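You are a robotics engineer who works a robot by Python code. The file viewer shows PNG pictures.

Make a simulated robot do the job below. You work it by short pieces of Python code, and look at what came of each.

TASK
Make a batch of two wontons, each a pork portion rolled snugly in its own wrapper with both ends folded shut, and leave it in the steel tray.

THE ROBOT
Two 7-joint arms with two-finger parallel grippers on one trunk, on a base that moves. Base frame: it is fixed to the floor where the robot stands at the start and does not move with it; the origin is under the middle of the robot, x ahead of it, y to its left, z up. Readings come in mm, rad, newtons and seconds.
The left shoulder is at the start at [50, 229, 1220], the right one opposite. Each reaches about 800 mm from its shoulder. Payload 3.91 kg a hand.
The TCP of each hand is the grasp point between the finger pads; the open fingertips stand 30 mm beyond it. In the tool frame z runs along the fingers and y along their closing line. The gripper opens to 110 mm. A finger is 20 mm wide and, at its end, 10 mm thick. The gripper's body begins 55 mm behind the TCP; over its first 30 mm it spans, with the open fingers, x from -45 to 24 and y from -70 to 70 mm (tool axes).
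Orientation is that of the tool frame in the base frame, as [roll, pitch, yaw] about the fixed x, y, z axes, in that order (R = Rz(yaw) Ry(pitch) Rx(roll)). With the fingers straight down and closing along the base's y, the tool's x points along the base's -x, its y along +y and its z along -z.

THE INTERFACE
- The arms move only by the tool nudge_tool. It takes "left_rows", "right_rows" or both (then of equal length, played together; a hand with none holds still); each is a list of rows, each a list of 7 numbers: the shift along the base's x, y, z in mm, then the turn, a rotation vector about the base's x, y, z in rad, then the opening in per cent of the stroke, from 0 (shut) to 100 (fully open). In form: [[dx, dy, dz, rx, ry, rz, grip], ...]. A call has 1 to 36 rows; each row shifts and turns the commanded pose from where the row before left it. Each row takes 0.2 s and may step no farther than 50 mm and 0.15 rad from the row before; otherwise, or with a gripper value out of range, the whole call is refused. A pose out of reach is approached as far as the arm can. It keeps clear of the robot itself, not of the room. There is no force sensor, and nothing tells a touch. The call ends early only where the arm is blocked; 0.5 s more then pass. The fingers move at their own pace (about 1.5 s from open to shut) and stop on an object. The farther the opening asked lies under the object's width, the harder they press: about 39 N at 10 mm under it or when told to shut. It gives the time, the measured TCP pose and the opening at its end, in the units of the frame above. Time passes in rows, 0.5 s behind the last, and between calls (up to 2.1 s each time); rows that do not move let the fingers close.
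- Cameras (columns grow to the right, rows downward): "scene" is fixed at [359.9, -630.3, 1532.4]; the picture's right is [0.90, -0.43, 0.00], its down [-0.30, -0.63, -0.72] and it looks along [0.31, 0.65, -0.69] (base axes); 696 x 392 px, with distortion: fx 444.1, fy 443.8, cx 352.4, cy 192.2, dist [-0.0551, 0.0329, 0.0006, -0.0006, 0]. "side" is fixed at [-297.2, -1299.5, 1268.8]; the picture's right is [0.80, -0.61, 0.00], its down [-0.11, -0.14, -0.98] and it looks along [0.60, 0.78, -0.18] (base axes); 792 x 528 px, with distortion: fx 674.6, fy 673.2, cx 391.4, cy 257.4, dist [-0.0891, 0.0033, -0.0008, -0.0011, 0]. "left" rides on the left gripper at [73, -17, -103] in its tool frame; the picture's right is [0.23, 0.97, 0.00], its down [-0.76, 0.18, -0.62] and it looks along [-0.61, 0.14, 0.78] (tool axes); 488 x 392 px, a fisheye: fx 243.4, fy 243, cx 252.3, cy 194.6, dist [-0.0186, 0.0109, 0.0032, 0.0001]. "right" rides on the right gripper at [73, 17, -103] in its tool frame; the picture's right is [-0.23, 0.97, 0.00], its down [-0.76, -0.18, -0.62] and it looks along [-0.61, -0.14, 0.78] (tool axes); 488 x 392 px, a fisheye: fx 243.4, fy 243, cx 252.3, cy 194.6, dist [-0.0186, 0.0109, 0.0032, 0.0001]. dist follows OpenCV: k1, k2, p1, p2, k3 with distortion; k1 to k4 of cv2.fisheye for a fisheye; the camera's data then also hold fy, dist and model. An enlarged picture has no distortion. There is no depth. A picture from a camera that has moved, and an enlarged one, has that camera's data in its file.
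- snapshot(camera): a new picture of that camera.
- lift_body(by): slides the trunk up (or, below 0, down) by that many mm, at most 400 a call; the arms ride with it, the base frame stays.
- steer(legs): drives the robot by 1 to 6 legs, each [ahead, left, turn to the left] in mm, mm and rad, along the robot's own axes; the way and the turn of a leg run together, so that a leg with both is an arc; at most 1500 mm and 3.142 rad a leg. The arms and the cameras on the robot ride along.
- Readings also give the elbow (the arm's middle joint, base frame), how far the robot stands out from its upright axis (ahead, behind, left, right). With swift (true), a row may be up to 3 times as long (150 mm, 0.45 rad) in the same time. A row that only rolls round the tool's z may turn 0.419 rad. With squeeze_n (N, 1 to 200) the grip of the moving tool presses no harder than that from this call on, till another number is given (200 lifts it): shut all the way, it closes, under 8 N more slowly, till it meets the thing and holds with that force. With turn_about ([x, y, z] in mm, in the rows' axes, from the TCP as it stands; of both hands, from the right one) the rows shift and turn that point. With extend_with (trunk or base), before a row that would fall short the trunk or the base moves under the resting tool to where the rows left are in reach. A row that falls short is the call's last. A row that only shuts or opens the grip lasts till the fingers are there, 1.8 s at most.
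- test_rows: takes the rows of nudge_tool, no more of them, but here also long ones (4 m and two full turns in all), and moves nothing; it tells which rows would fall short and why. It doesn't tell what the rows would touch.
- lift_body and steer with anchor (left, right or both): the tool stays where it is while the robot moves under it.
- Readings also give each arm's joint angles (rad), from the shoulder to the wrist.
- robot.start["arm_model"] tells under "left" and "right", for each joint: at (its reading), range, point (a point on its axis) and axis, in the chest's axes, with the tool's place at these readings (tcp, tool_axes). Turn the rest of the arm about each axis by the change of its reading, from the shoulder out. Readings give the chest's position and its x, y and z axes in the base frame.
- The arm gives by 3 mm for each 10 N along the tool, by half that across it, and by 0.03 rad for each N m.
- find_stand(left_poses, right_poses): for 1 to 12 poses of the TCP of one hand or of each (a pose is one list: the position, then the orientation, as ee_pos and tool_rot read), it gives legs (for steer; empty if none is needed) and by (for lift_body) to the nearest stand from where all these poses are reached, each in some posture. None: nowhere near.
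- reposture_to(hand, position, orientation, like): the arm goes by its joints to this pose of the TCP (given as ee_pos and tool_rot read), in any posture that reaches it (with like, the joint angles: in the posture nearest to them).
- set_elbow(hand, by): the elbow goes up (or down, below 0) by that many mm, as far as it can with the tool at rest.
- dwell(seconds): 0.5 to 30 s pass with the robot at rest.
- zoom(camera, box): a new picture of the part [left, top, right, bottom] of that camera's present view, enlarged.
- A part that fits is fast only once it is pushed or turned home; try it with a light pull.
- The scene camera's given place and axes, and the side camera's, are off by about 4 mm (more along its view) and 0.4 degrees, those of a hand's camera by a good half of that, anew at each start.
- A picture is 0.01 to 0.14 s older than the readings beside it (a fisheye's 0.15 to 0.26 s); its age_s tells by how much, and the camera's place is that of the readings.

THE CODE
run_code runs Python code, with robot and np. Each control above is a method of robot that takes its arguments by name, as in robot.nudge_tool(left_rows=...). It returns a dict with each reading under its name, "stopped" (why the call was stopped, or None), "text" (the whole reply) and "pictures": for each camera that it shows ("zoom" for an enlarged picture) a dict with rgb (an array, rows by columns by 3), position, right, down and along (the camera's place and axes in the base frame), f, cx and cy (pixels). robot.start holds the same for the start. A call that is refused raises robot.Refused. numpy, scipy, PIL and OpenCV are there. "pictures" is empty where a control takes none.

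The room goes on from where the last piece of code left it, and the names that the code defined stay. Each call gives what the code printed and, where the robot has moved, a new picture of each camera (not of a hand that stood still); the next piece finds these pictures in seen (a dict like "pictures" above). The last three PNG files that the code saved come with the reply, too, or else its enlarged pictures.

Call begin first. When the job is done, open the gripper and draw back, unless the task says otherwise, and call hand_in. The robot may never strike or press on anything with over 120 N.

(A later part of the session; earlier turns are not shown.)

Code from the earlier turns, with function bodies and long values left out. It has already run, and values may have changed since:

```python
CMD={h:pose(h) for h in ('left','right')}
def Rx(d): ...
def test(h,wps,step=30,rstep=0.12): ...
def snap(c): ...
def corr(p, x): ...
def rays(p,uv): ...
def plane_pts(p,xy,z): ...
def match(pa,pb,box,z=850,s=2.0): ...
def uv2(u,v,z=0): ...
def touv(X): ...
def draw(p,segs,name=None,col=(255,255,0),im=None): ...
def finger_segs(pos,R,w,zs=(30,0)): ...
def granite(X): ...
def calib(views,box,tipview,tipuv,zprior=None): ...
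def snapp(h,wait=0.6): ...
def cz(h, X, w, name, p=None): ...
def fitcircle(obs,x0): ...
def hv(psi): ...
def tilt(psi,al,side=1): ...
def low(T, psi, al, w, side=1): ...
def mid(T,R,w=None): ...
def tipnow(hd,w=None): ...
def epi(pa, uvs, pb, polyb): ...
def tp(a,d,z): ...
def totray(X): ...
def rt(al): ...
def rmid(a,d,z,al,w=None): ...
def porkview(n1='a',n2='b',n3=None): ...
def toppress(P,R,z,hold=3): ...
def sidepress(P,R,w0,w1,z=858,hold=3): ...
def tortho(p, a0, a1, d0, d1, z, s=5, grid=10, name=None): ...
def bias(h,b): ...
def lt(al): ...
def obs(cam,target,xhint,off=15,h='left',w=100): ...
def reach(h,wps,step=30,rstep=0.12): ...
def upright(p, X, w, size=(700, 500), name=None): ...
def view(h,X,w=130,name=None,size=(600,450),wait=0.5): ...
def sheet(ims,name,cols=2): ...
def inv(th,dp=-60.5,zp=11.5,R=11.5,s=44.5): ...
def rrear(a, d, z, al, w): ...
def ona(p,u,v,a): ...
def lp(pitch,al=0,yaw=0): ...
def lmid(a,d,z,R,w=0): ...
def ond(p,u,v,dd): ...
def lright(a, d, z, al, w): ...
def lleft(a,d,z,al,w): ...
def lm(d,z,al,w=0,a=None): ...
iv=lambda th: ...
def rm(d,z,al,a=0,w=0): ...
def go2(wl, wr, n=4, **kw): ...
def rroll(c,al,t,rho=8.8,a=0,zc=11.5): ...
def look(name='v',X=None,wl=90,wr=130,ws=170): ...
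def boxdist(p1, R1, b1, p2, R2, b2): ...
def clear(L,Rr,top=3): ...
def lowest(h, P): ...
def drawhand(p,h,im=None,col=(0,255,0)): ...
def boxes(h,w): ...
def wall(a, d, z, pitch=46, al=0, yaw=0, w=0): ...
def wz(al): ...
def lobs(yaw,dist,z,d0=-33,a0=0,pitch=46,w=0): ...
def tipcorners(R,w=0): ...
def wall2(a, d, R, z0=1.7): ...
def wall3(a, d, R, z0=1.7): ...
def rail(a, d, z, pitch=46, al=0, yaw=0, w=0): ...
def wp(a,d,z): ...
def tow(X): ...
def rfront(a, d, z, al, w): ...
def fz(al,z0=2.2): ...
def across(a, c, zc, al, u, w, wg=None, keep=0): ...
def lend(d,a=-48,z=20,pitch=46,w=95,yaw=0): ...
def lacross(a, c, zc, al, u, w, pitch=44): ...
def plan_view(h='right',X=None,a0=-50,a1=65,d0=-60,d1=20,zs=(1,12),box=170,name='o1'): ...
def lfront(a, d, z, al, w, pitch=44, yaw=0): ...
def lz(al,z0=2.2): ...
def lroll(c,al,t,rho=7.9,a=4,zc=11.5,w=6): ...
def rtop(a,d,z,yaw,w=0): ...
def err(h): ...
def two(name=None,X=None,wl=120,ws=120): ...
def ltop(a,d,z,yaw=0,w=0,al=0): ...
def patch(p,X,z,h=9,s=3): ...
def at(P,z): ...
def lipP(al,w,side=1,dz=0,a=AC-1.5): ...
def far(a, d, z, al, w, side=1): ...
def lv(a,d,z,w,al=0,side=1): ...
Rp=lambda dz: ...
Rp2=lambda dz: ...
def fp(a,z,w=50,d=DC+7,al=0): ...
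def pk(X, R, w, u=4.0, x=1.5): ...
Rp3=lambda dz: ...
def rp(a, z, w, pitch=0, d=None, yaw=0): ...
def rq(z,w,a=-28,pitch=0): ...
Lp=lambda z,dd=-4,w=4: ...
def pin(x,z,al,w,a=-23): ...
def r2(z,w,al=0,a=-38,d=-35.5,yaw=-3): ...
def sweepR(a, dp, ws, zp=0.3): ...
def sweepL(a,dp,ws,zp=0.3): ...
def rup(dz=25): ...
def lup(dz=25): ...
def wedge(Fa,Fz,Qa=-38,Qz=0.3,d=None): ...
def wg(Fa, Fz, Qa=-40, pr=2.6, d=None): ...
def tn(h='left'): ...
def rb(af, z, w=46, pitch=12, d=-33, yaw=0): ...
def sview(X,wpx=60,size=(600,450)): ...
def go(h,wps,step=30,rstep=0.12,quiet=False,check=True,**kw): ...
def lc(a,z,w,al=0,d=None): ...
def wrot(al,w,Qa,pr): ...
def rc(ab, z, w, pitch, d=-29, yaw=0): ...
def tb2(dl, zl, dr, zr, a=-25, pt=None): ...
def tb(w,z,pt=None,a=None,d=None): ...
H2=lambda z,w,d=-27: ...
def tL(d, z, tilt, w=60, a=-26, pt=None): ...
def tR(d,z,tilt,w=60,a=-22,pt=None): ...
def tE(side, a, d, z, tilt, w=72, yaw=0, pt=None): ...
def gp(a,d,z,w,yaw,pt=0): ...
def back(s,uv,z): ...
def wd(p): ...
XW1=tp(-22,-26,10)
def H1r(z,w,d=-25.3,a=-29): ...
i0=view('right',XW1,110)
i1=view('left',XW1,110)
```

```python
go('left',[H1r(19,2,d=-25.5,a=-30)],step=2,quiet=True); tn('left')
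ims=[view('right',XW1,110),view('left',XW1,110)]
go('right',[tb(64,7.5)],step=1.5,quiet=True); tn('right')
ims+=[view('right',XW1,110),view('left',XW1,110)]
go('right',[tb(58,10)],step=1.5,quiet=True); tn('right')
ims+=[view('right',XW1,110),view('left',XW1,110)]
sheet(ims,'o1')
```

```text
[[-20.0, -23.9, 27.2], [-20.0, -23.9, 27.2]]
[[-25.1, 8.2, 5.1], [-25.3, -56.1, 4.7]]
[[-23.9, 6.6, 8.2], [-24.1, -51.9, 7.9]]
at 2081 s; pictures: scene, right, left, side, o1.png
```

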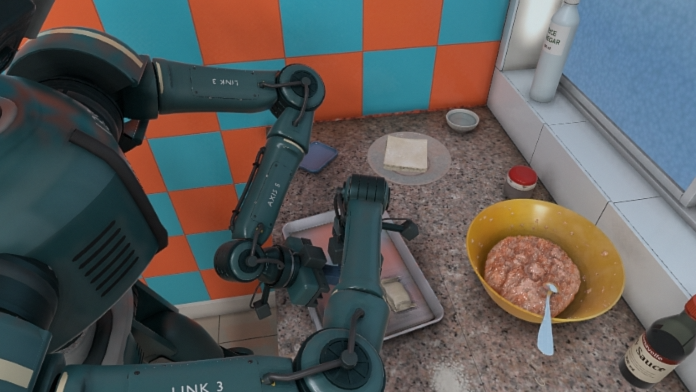

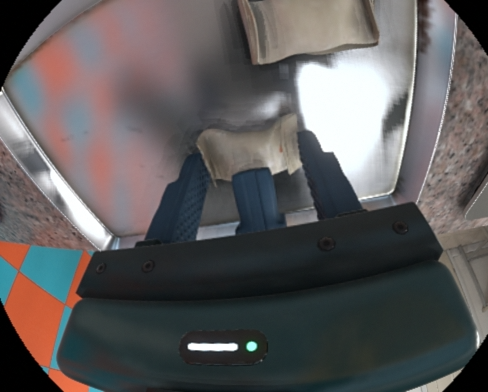

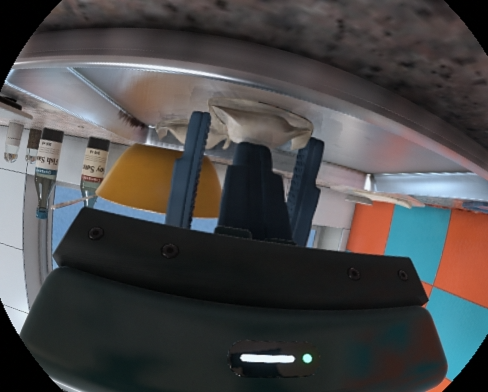

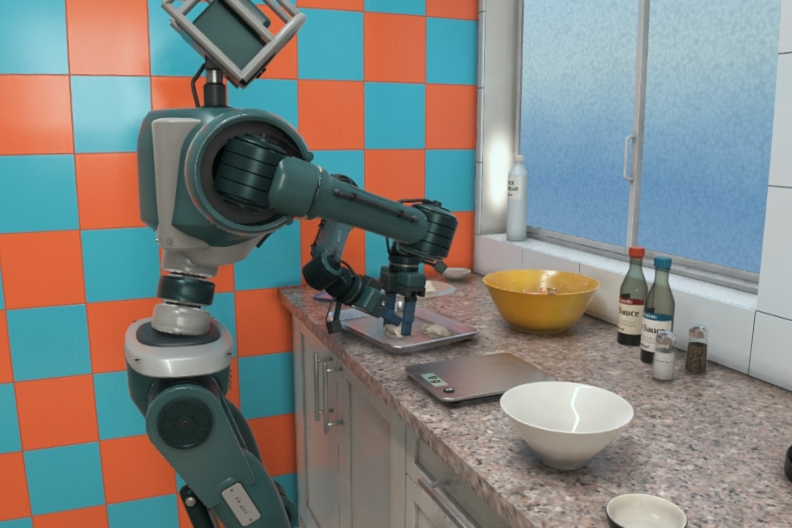

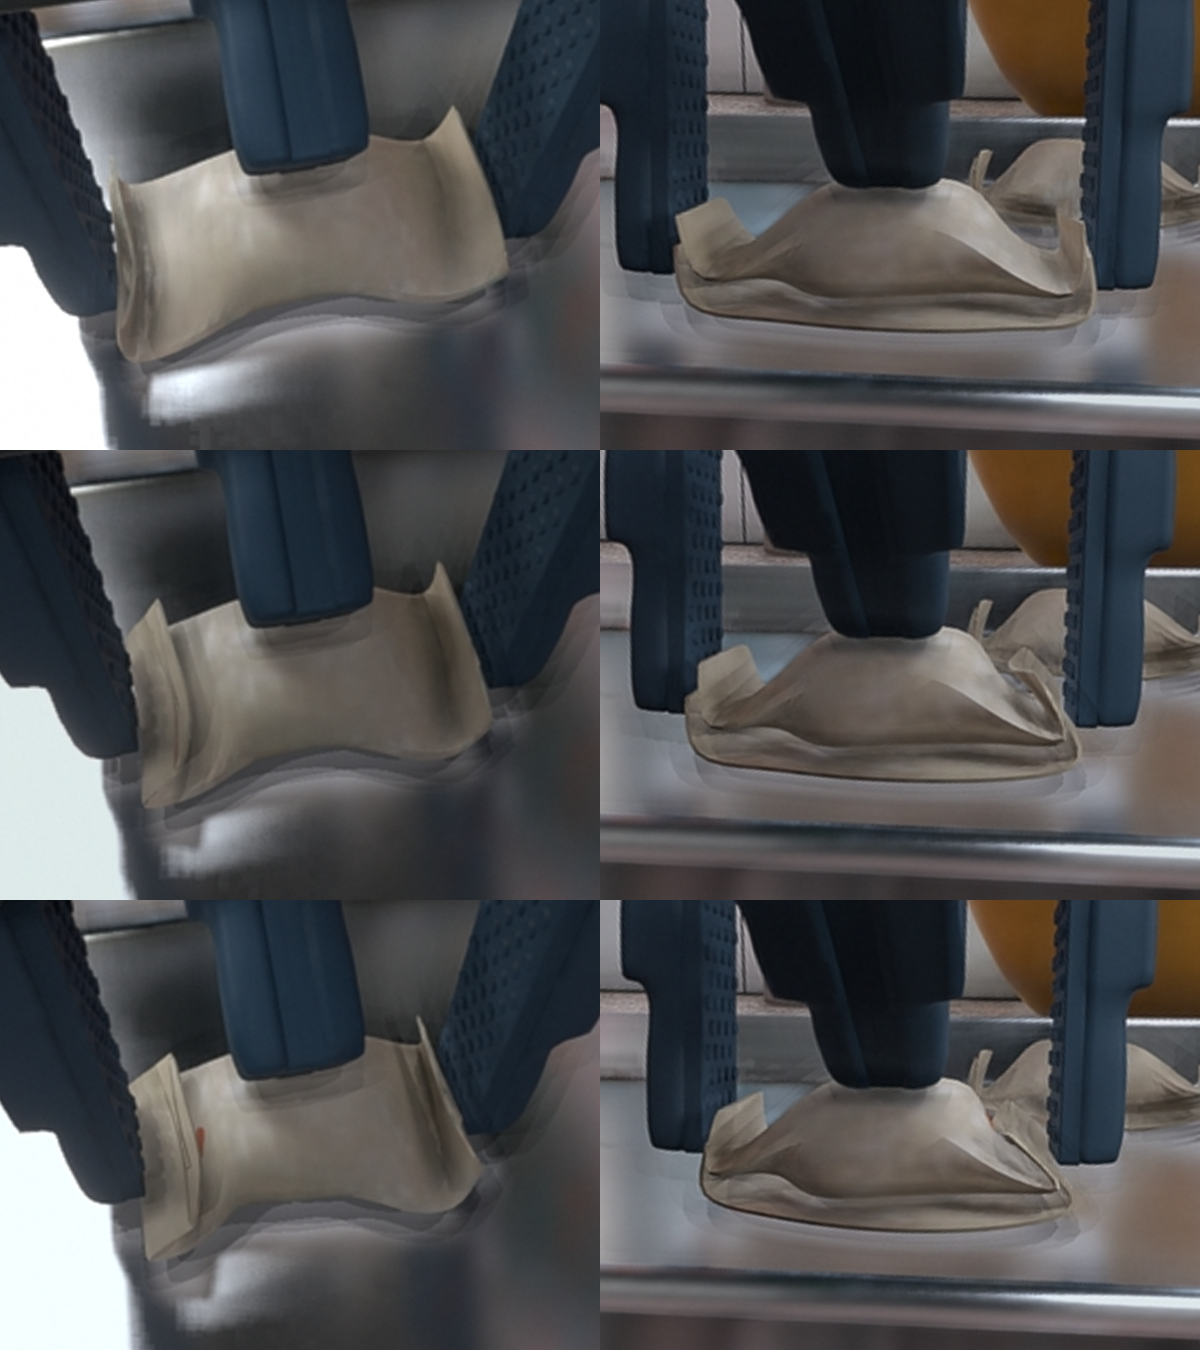

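```python
ims=[]
go('right',[tb(None,13.5)],step=1.5,quiet=True); tn('right')
ims+=[view('right',XW1,110),view('left',XW1,110)]
go('right',[tb(54,16.5)],step=1.5,quiet=True); tn('right')
ims+=[view('right',XW1,110),view('left',XW1,110)]
sheet(ims,'o1')
```

```text
[[-25.0, 5.9, 11.9], [-25.2, -52.4, 11.5]]
[[-24.2, 4.5, 15.2], [-24.3, -49.8, 14.8]]
at 2084 s; pictures: scene, right, side, o1.png
```

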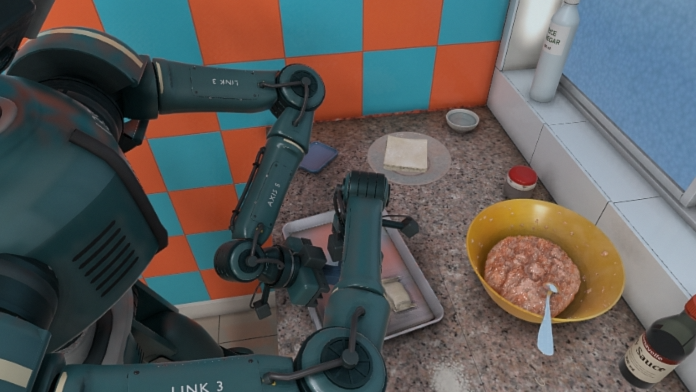

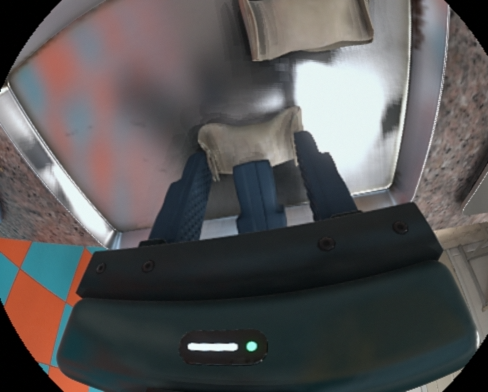

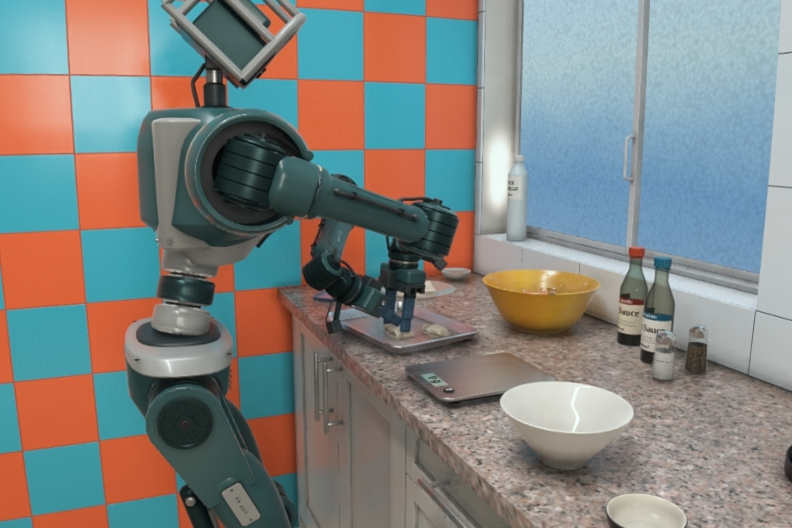

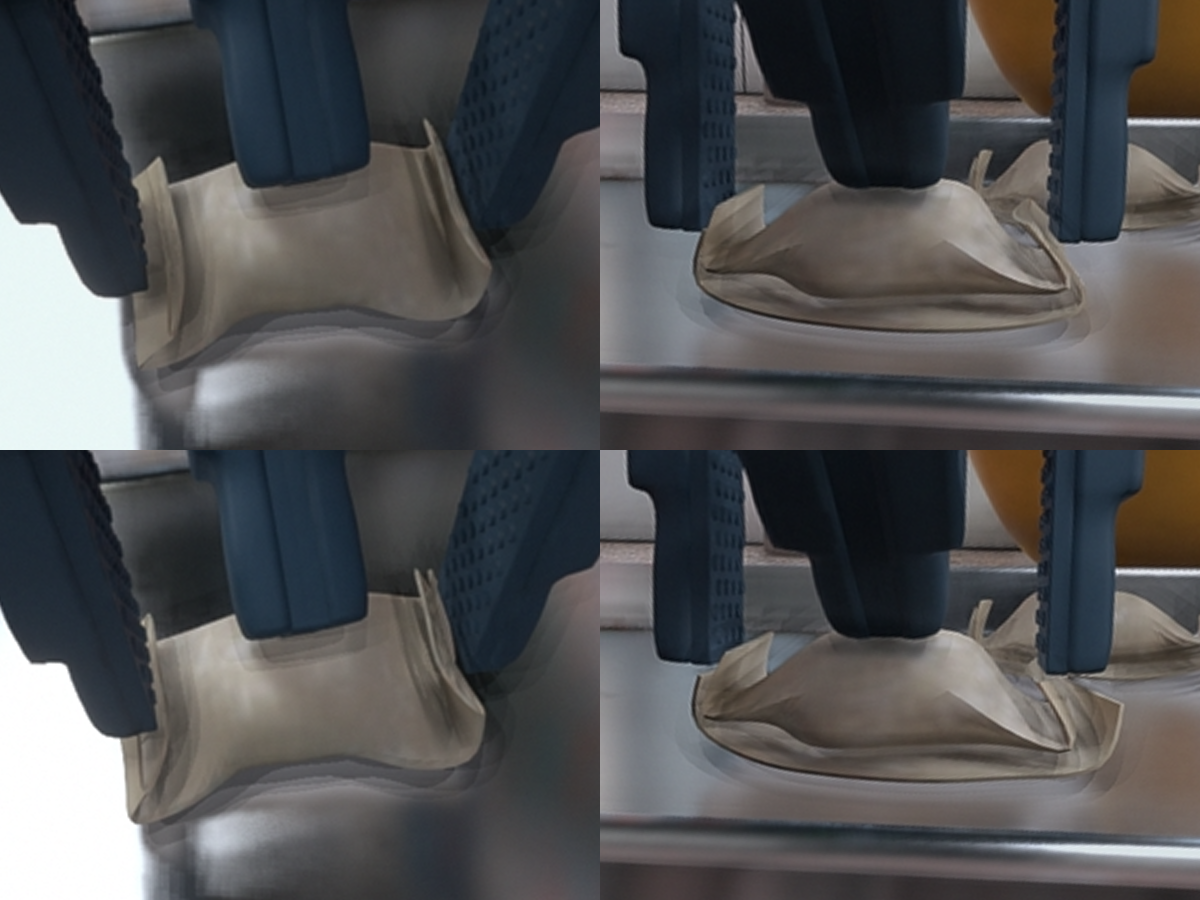

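```python
Lh=(CMD['left'][0],CMD['left'][1],2)
path=[(-23,3,17,12),(-23,1.5,16.5,22),(-23,0.5,13.5,24),(-23,0,11,22),(-23,0.5,8.5,18)]
for P in path: print(clear(Lh,tE(1,*P,54),1),end='')
ims=[]
for P in path[:3]:
    Q=tE(1,*P,54)
    go('right',[(Q[0],Q[1],None)],step=2,rstep=0.04,quiet=True); tn('right')
    ims+=[view('right',XW1,110),view('left',XW1,110)]
sheet(ims,'o1')
```

```text
[(6.5, 'fB', 'fA')][(6.8, 'fB', 'tipA')][(7.2, 'fB', 'tipA')][(6.6, 'fB', 'fA')][(6.3, 'fB', 'fA')][[-24.9, 6.3, 14.6], [-24.1, -46.9, 25.5]]
[[-26.0, 3.2, 15.3], [-23.8, -47.4, 35.1]]
[[-24.9, 3.3, 11.6], [-22.8, -46.6, 33.1]]
at 2091 s; pictures: scene, right, side, o1.png
```

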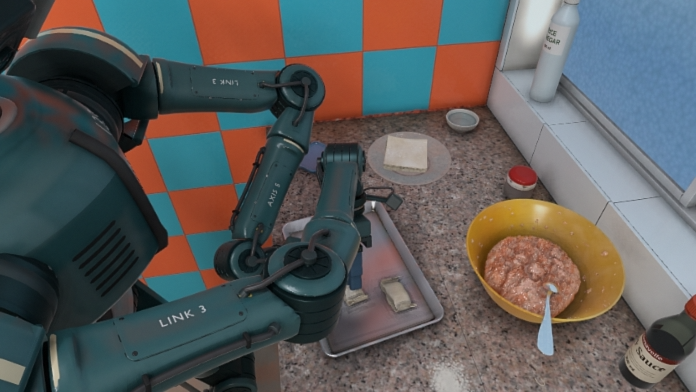

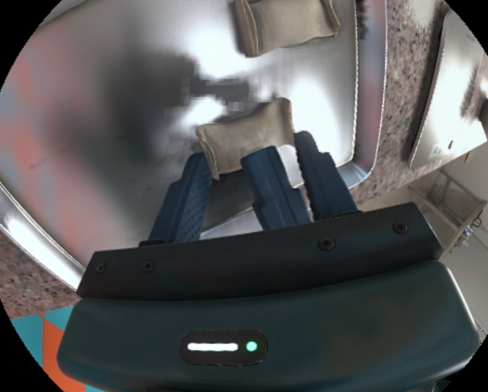

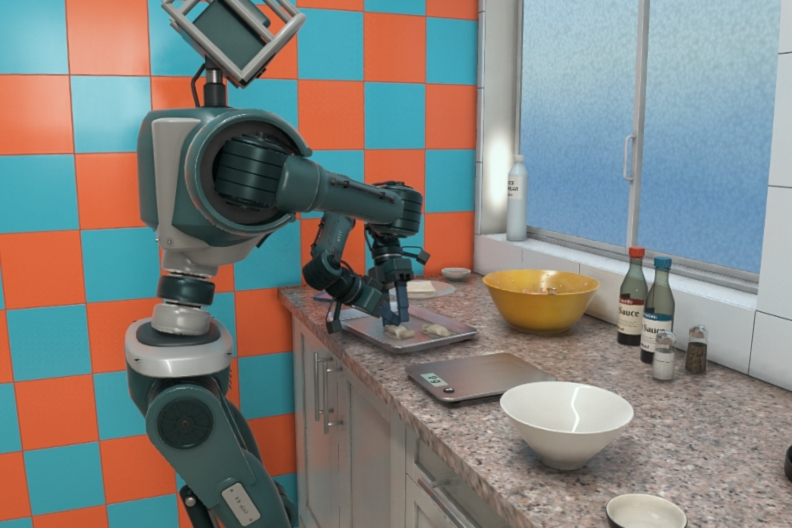

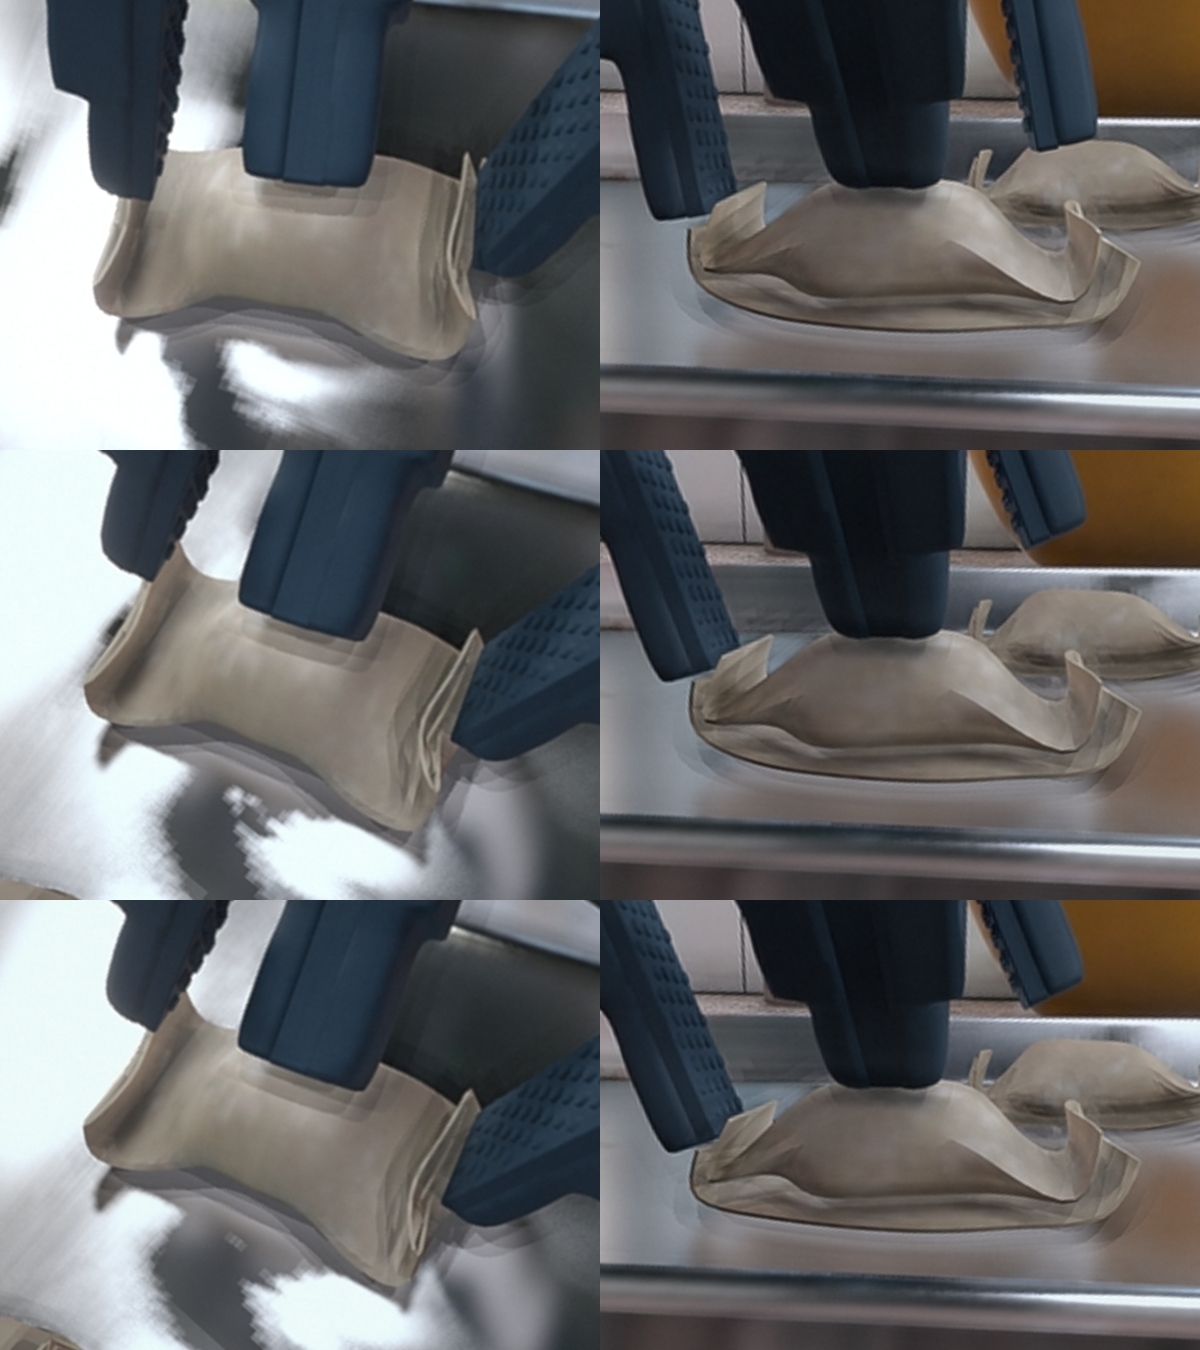

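```python
ims=[]
for P in [(-22,-2,12.5,24),(-22,-2,10,21),(-22,-1,8,16)]:
    Q=tE(1,*P,54)
    go('right',[(Q[0],Q[1],None)],step=1.5,rstep=0.04,quiet=True); tn('right')
    ims+=[view('right',XW1,110),view('left',XW1,110)]
sheet(ims,'o1')
```

```text
[[-24.9, -0.2, 11.0], [-22.8, -50.1, 32.5]]
[[-25.3, 0.8, 7.7], [-23.1, -50.0, 26.8]]
[[-24.0, 1.0, 5.9], [-22.2, -51.1, 20.6]]
at 2096 s; pictures: scene, right, side, o1.png
```

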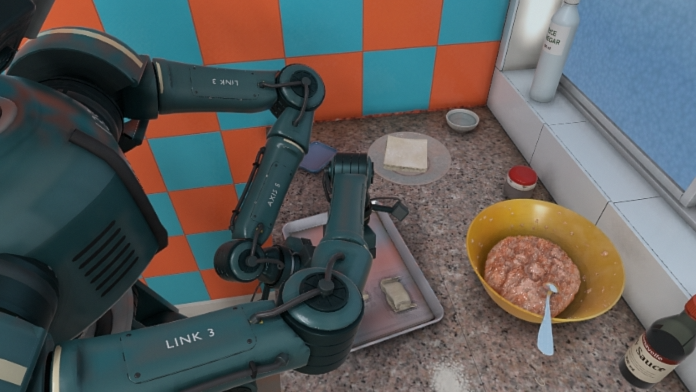

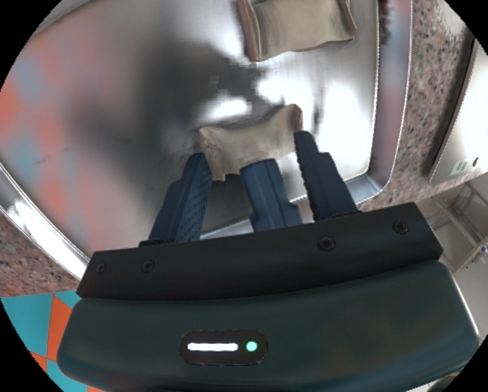

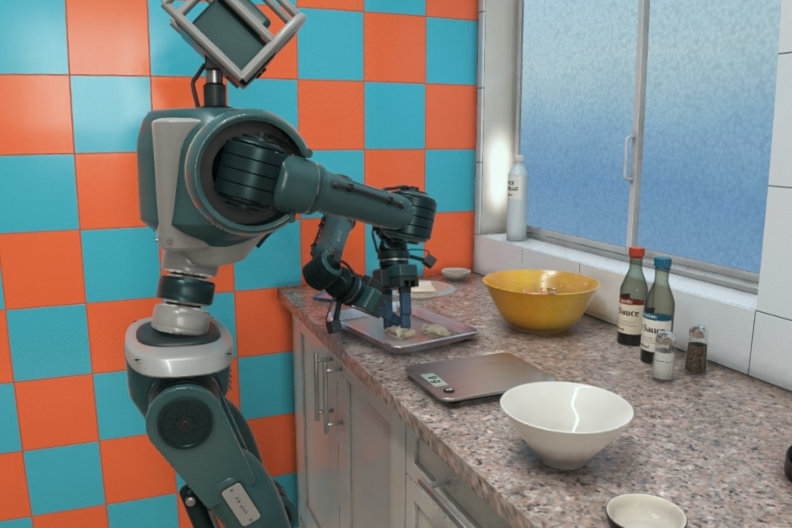

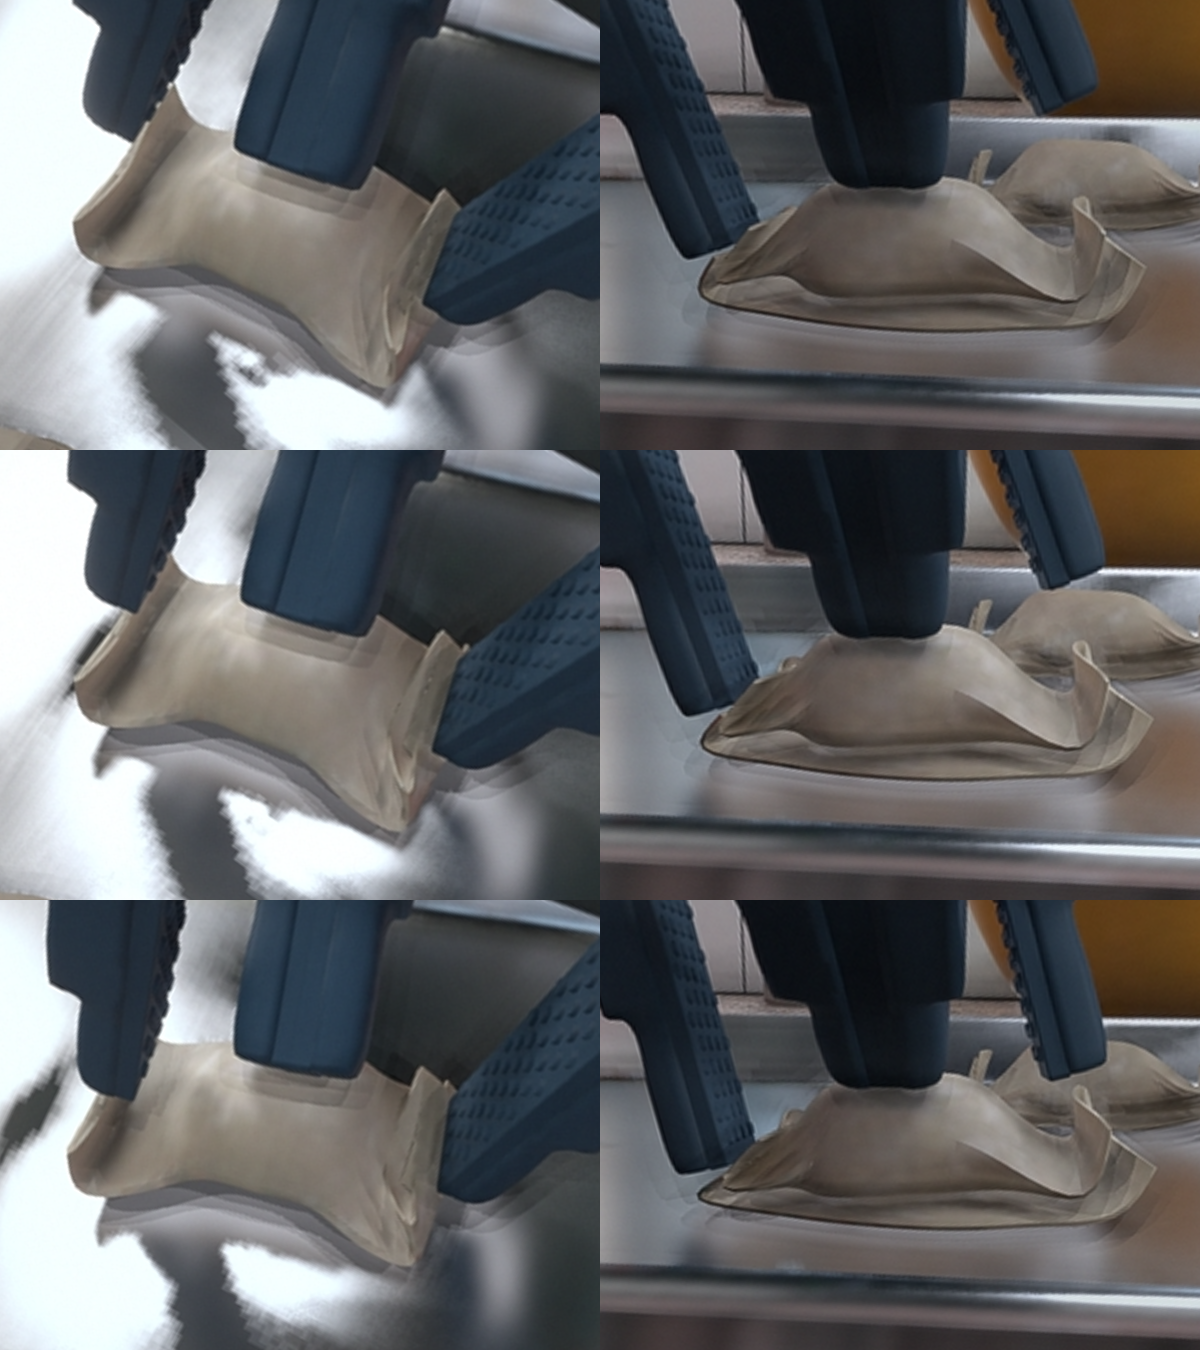

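```python
W=[tE(1,-22,-1,14,20,54),tE(1,-22,2,32,15,54)]
go('right',[(Q[0],Q[1],None) for Q in W],step=4,rstep=0.04,quiet=True)
go('right',[tb(96,40)],step=10,rstep=0.06,quiet=True)
sheet([view('right',XW1,110),view('left',XW1,110),sview(XW1,60)],'o1')
z=plan_view('right',a0=-55,a1=15,d0=-75,d1=25,zs=(4,14),box=190,name='o2')
```

```text
cam [ 63. -43. 160.]
at 2101 s; pictures: scene, right, side, o1.png, o2.png
```

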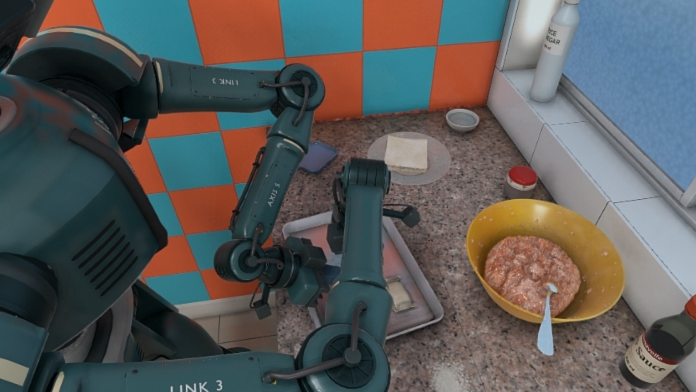

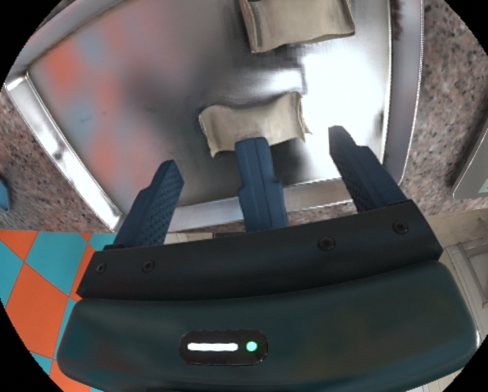

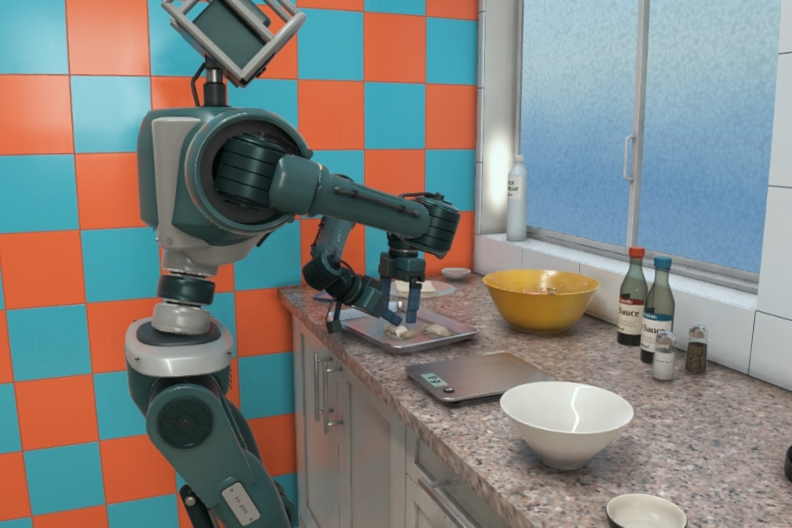

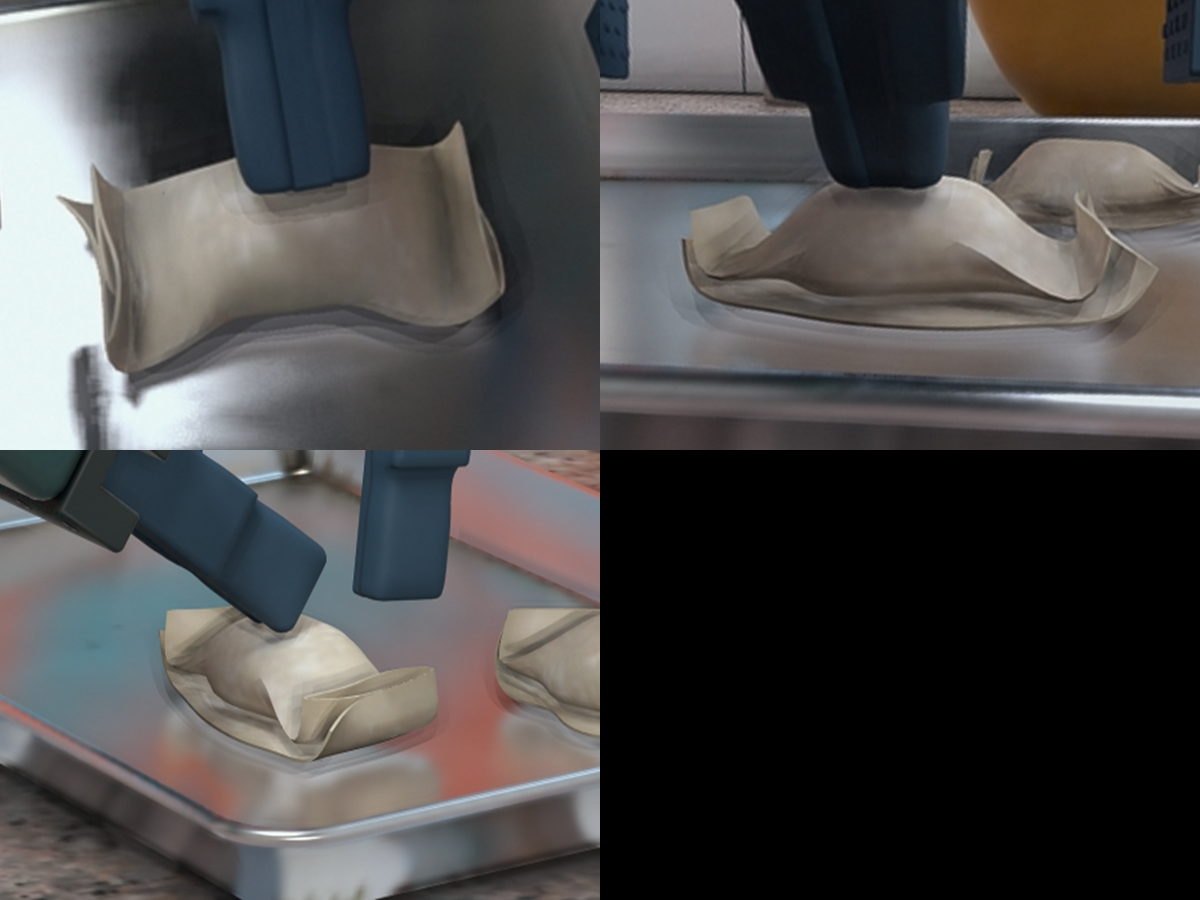

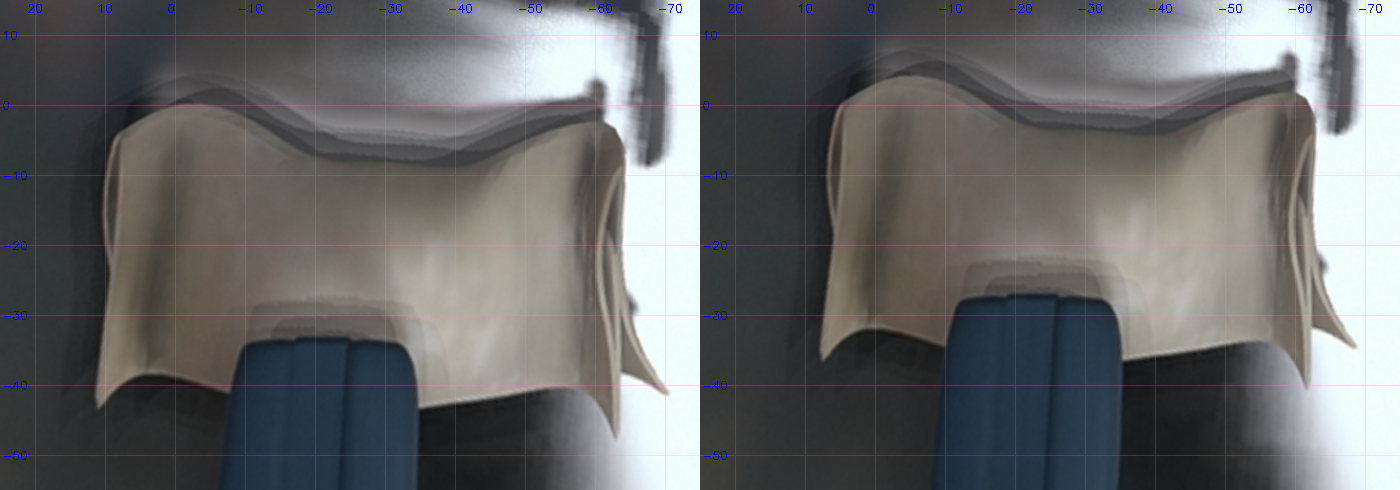

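```python
XR=tp(-21,-57,8)
PT=5
path=[(-23,-73,4,0),(-23,-62,4,0),(-23,-57.5,6.5,0),(-23,-54.5,10,5),(-23,-52.5,12.5,18)]
for P in path: print(clear(Lh,tE(-1,*P,96),1),end='')
go('right',[tE(-1,-23,-74,20,0,96),tE(-1,*path[0],96)],step=6,rstep=0.06,quiet=True); tn('right')
ims=[]
for P in path[1:]:
    go('right',[tE(-1,*P,96)],step=2,rstep=0.04,quiet=True); tn('right')
    if P is not path[1]: ims+=[view('right',XR,70),view('left',XW1,110)]
sheet(ims,'o1')
```

```text
[(8.9, 'box', 'box')][(8.9, 'box', 'box')][(8.7, 'box', 'box')][(8.4, 'box', 'box')][(8.2, 'box', 'box')][[-25.9, 26.2, 1.2], [-26.3, -70.2, 0.7]]
[[-24.9, 35.7, 1.5], [-25.4, -60.7, 0.9]]
[[-25.7, 40.2, 4.8], [-26.4, -56.2, 4.2]]
[[-25.6, 41.9, 15.9], [-27.3, -54.2, 7.5]]
[[-23.5, 40.1, 40.1], [-26.4, -51.5, 10.3]]
at 2111 s; pictures: scene, right, side, o1.png
```

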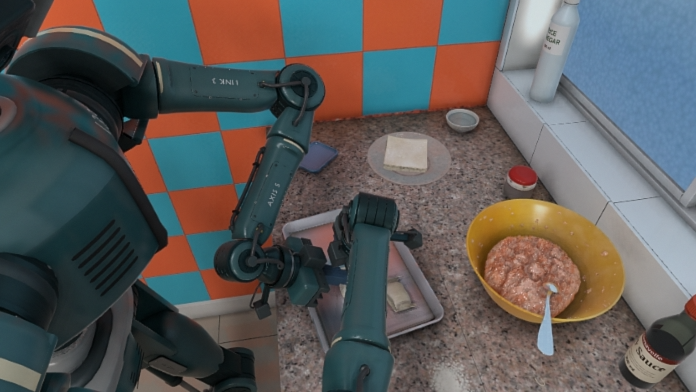

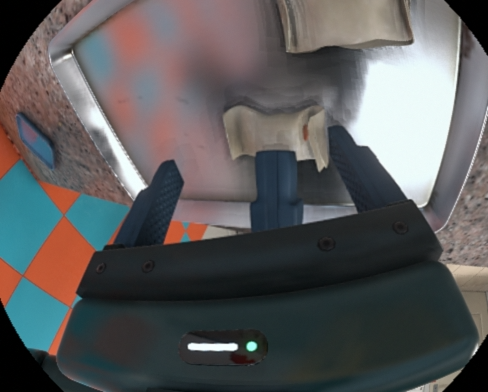

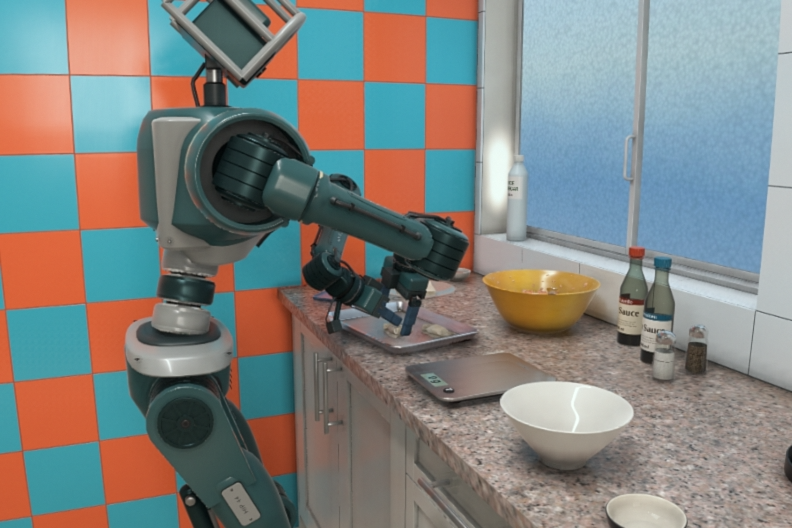

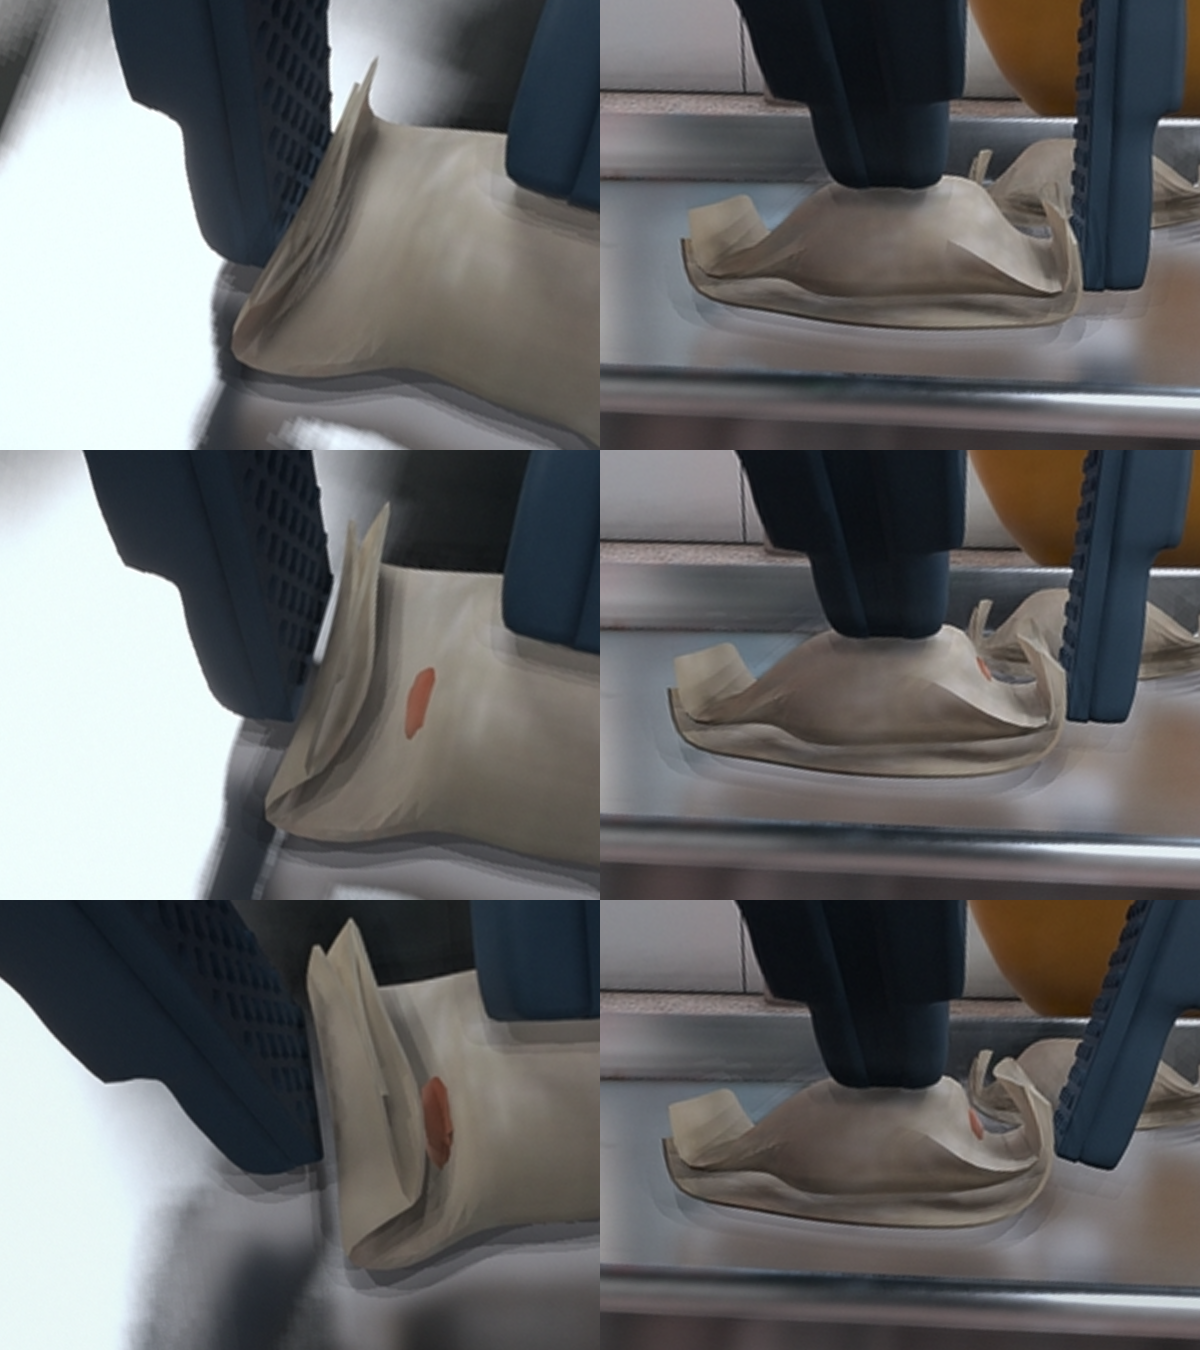

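```python
ims=[]
for P in [(-23,-54,15.5,22),(-23,-53.5,18.5,25)]:
    go('right',[tE(-1,*P,96)],step=1.5,rstep=0.04,quiet=True); tn('right')
    ims+=[view('right',XR,70),view('left',XW1,110)]
sheet(ims,'o1')
```

```text
[[-23.7, 35.9, 49.8], [-27.3, -53.5, 13.8]]
[[-22.7, 34.2, 57.9], [-26.2, -53.0, 16.9]]
at 2116 s; pictures: scene, right, side, o1.png
```

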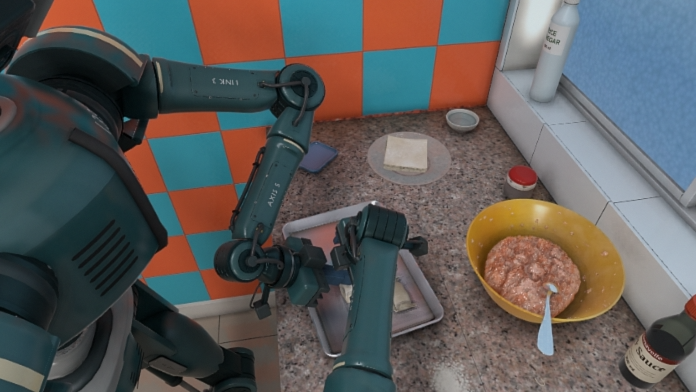

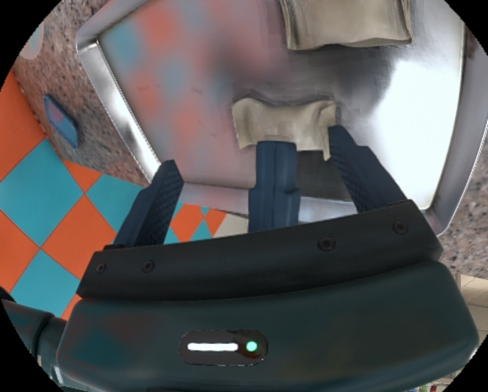

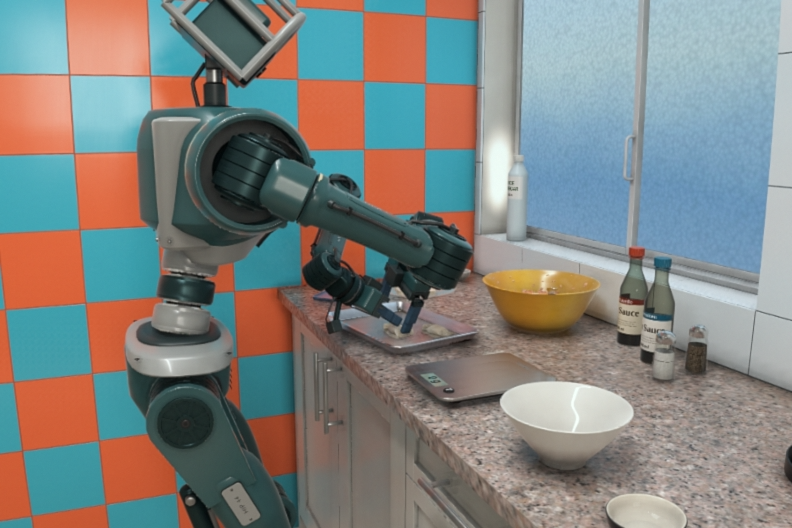

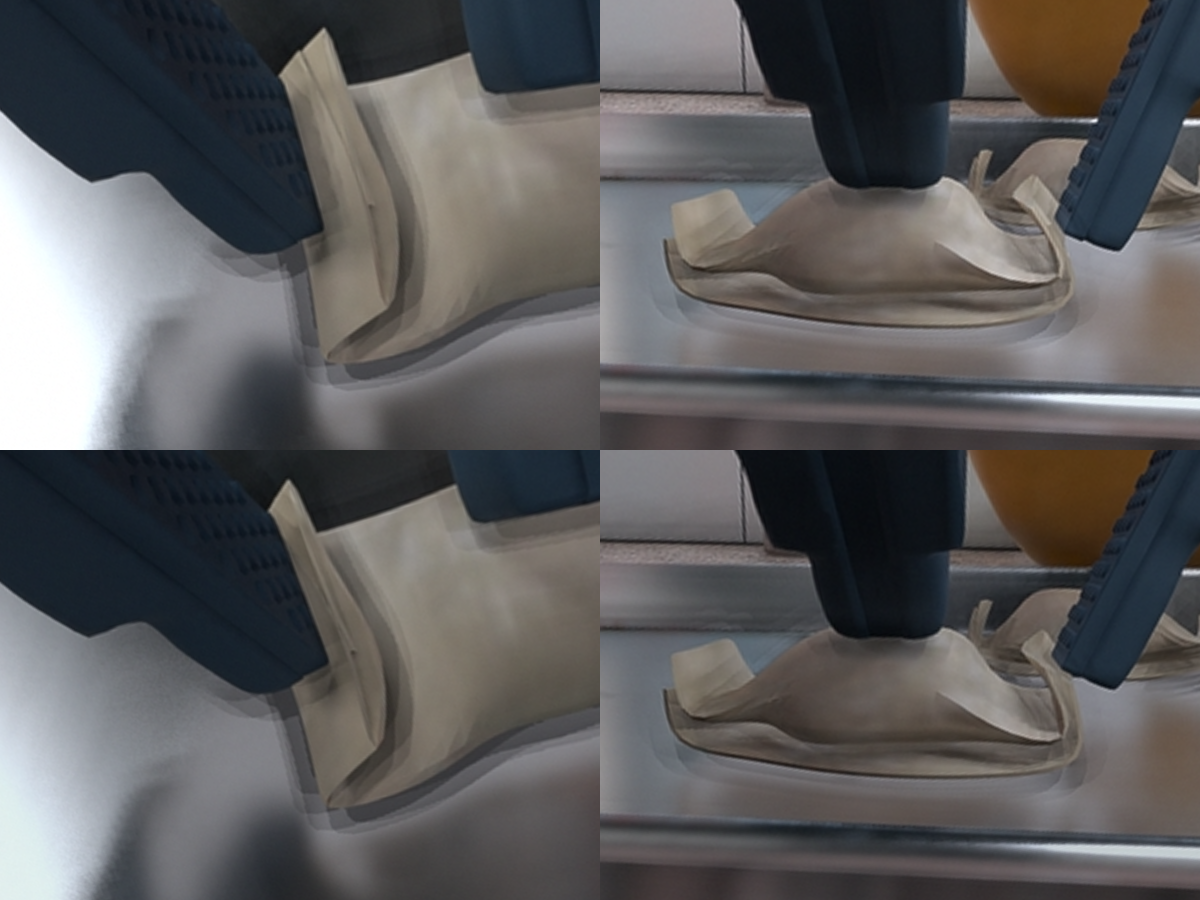

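```python
ims=[]
for i,P in enumerate([(-23,-50.5,18,25),(-23,-48.5,15,25),(-23,-48,12,23),(-23,-48.5,9.5,19)]):
    go('right',[tE(-1,*P,96)],step=1.5,rstep=0.04,quiet=True); tn('right')
    if i: ims+=[view('right',XR,70),view('left',XW1,110)]
sheet(ims,'o1')
```

```text
[[-22.7, 38.8, 56.6], [-26.3, -48.3, 15.6]]
[[-22.3, 39.8, 53.2], [-26.2, -47.5, 12.4]]
[[-23.6, 41.2, 48.0], [-27.6, -47.4, 10.4]]
[[-22.5, 44.0, 38.7], [-25.7, -47.0, 7.1]]
at 2123 s; pictures: scene, right, side, o1.png
```

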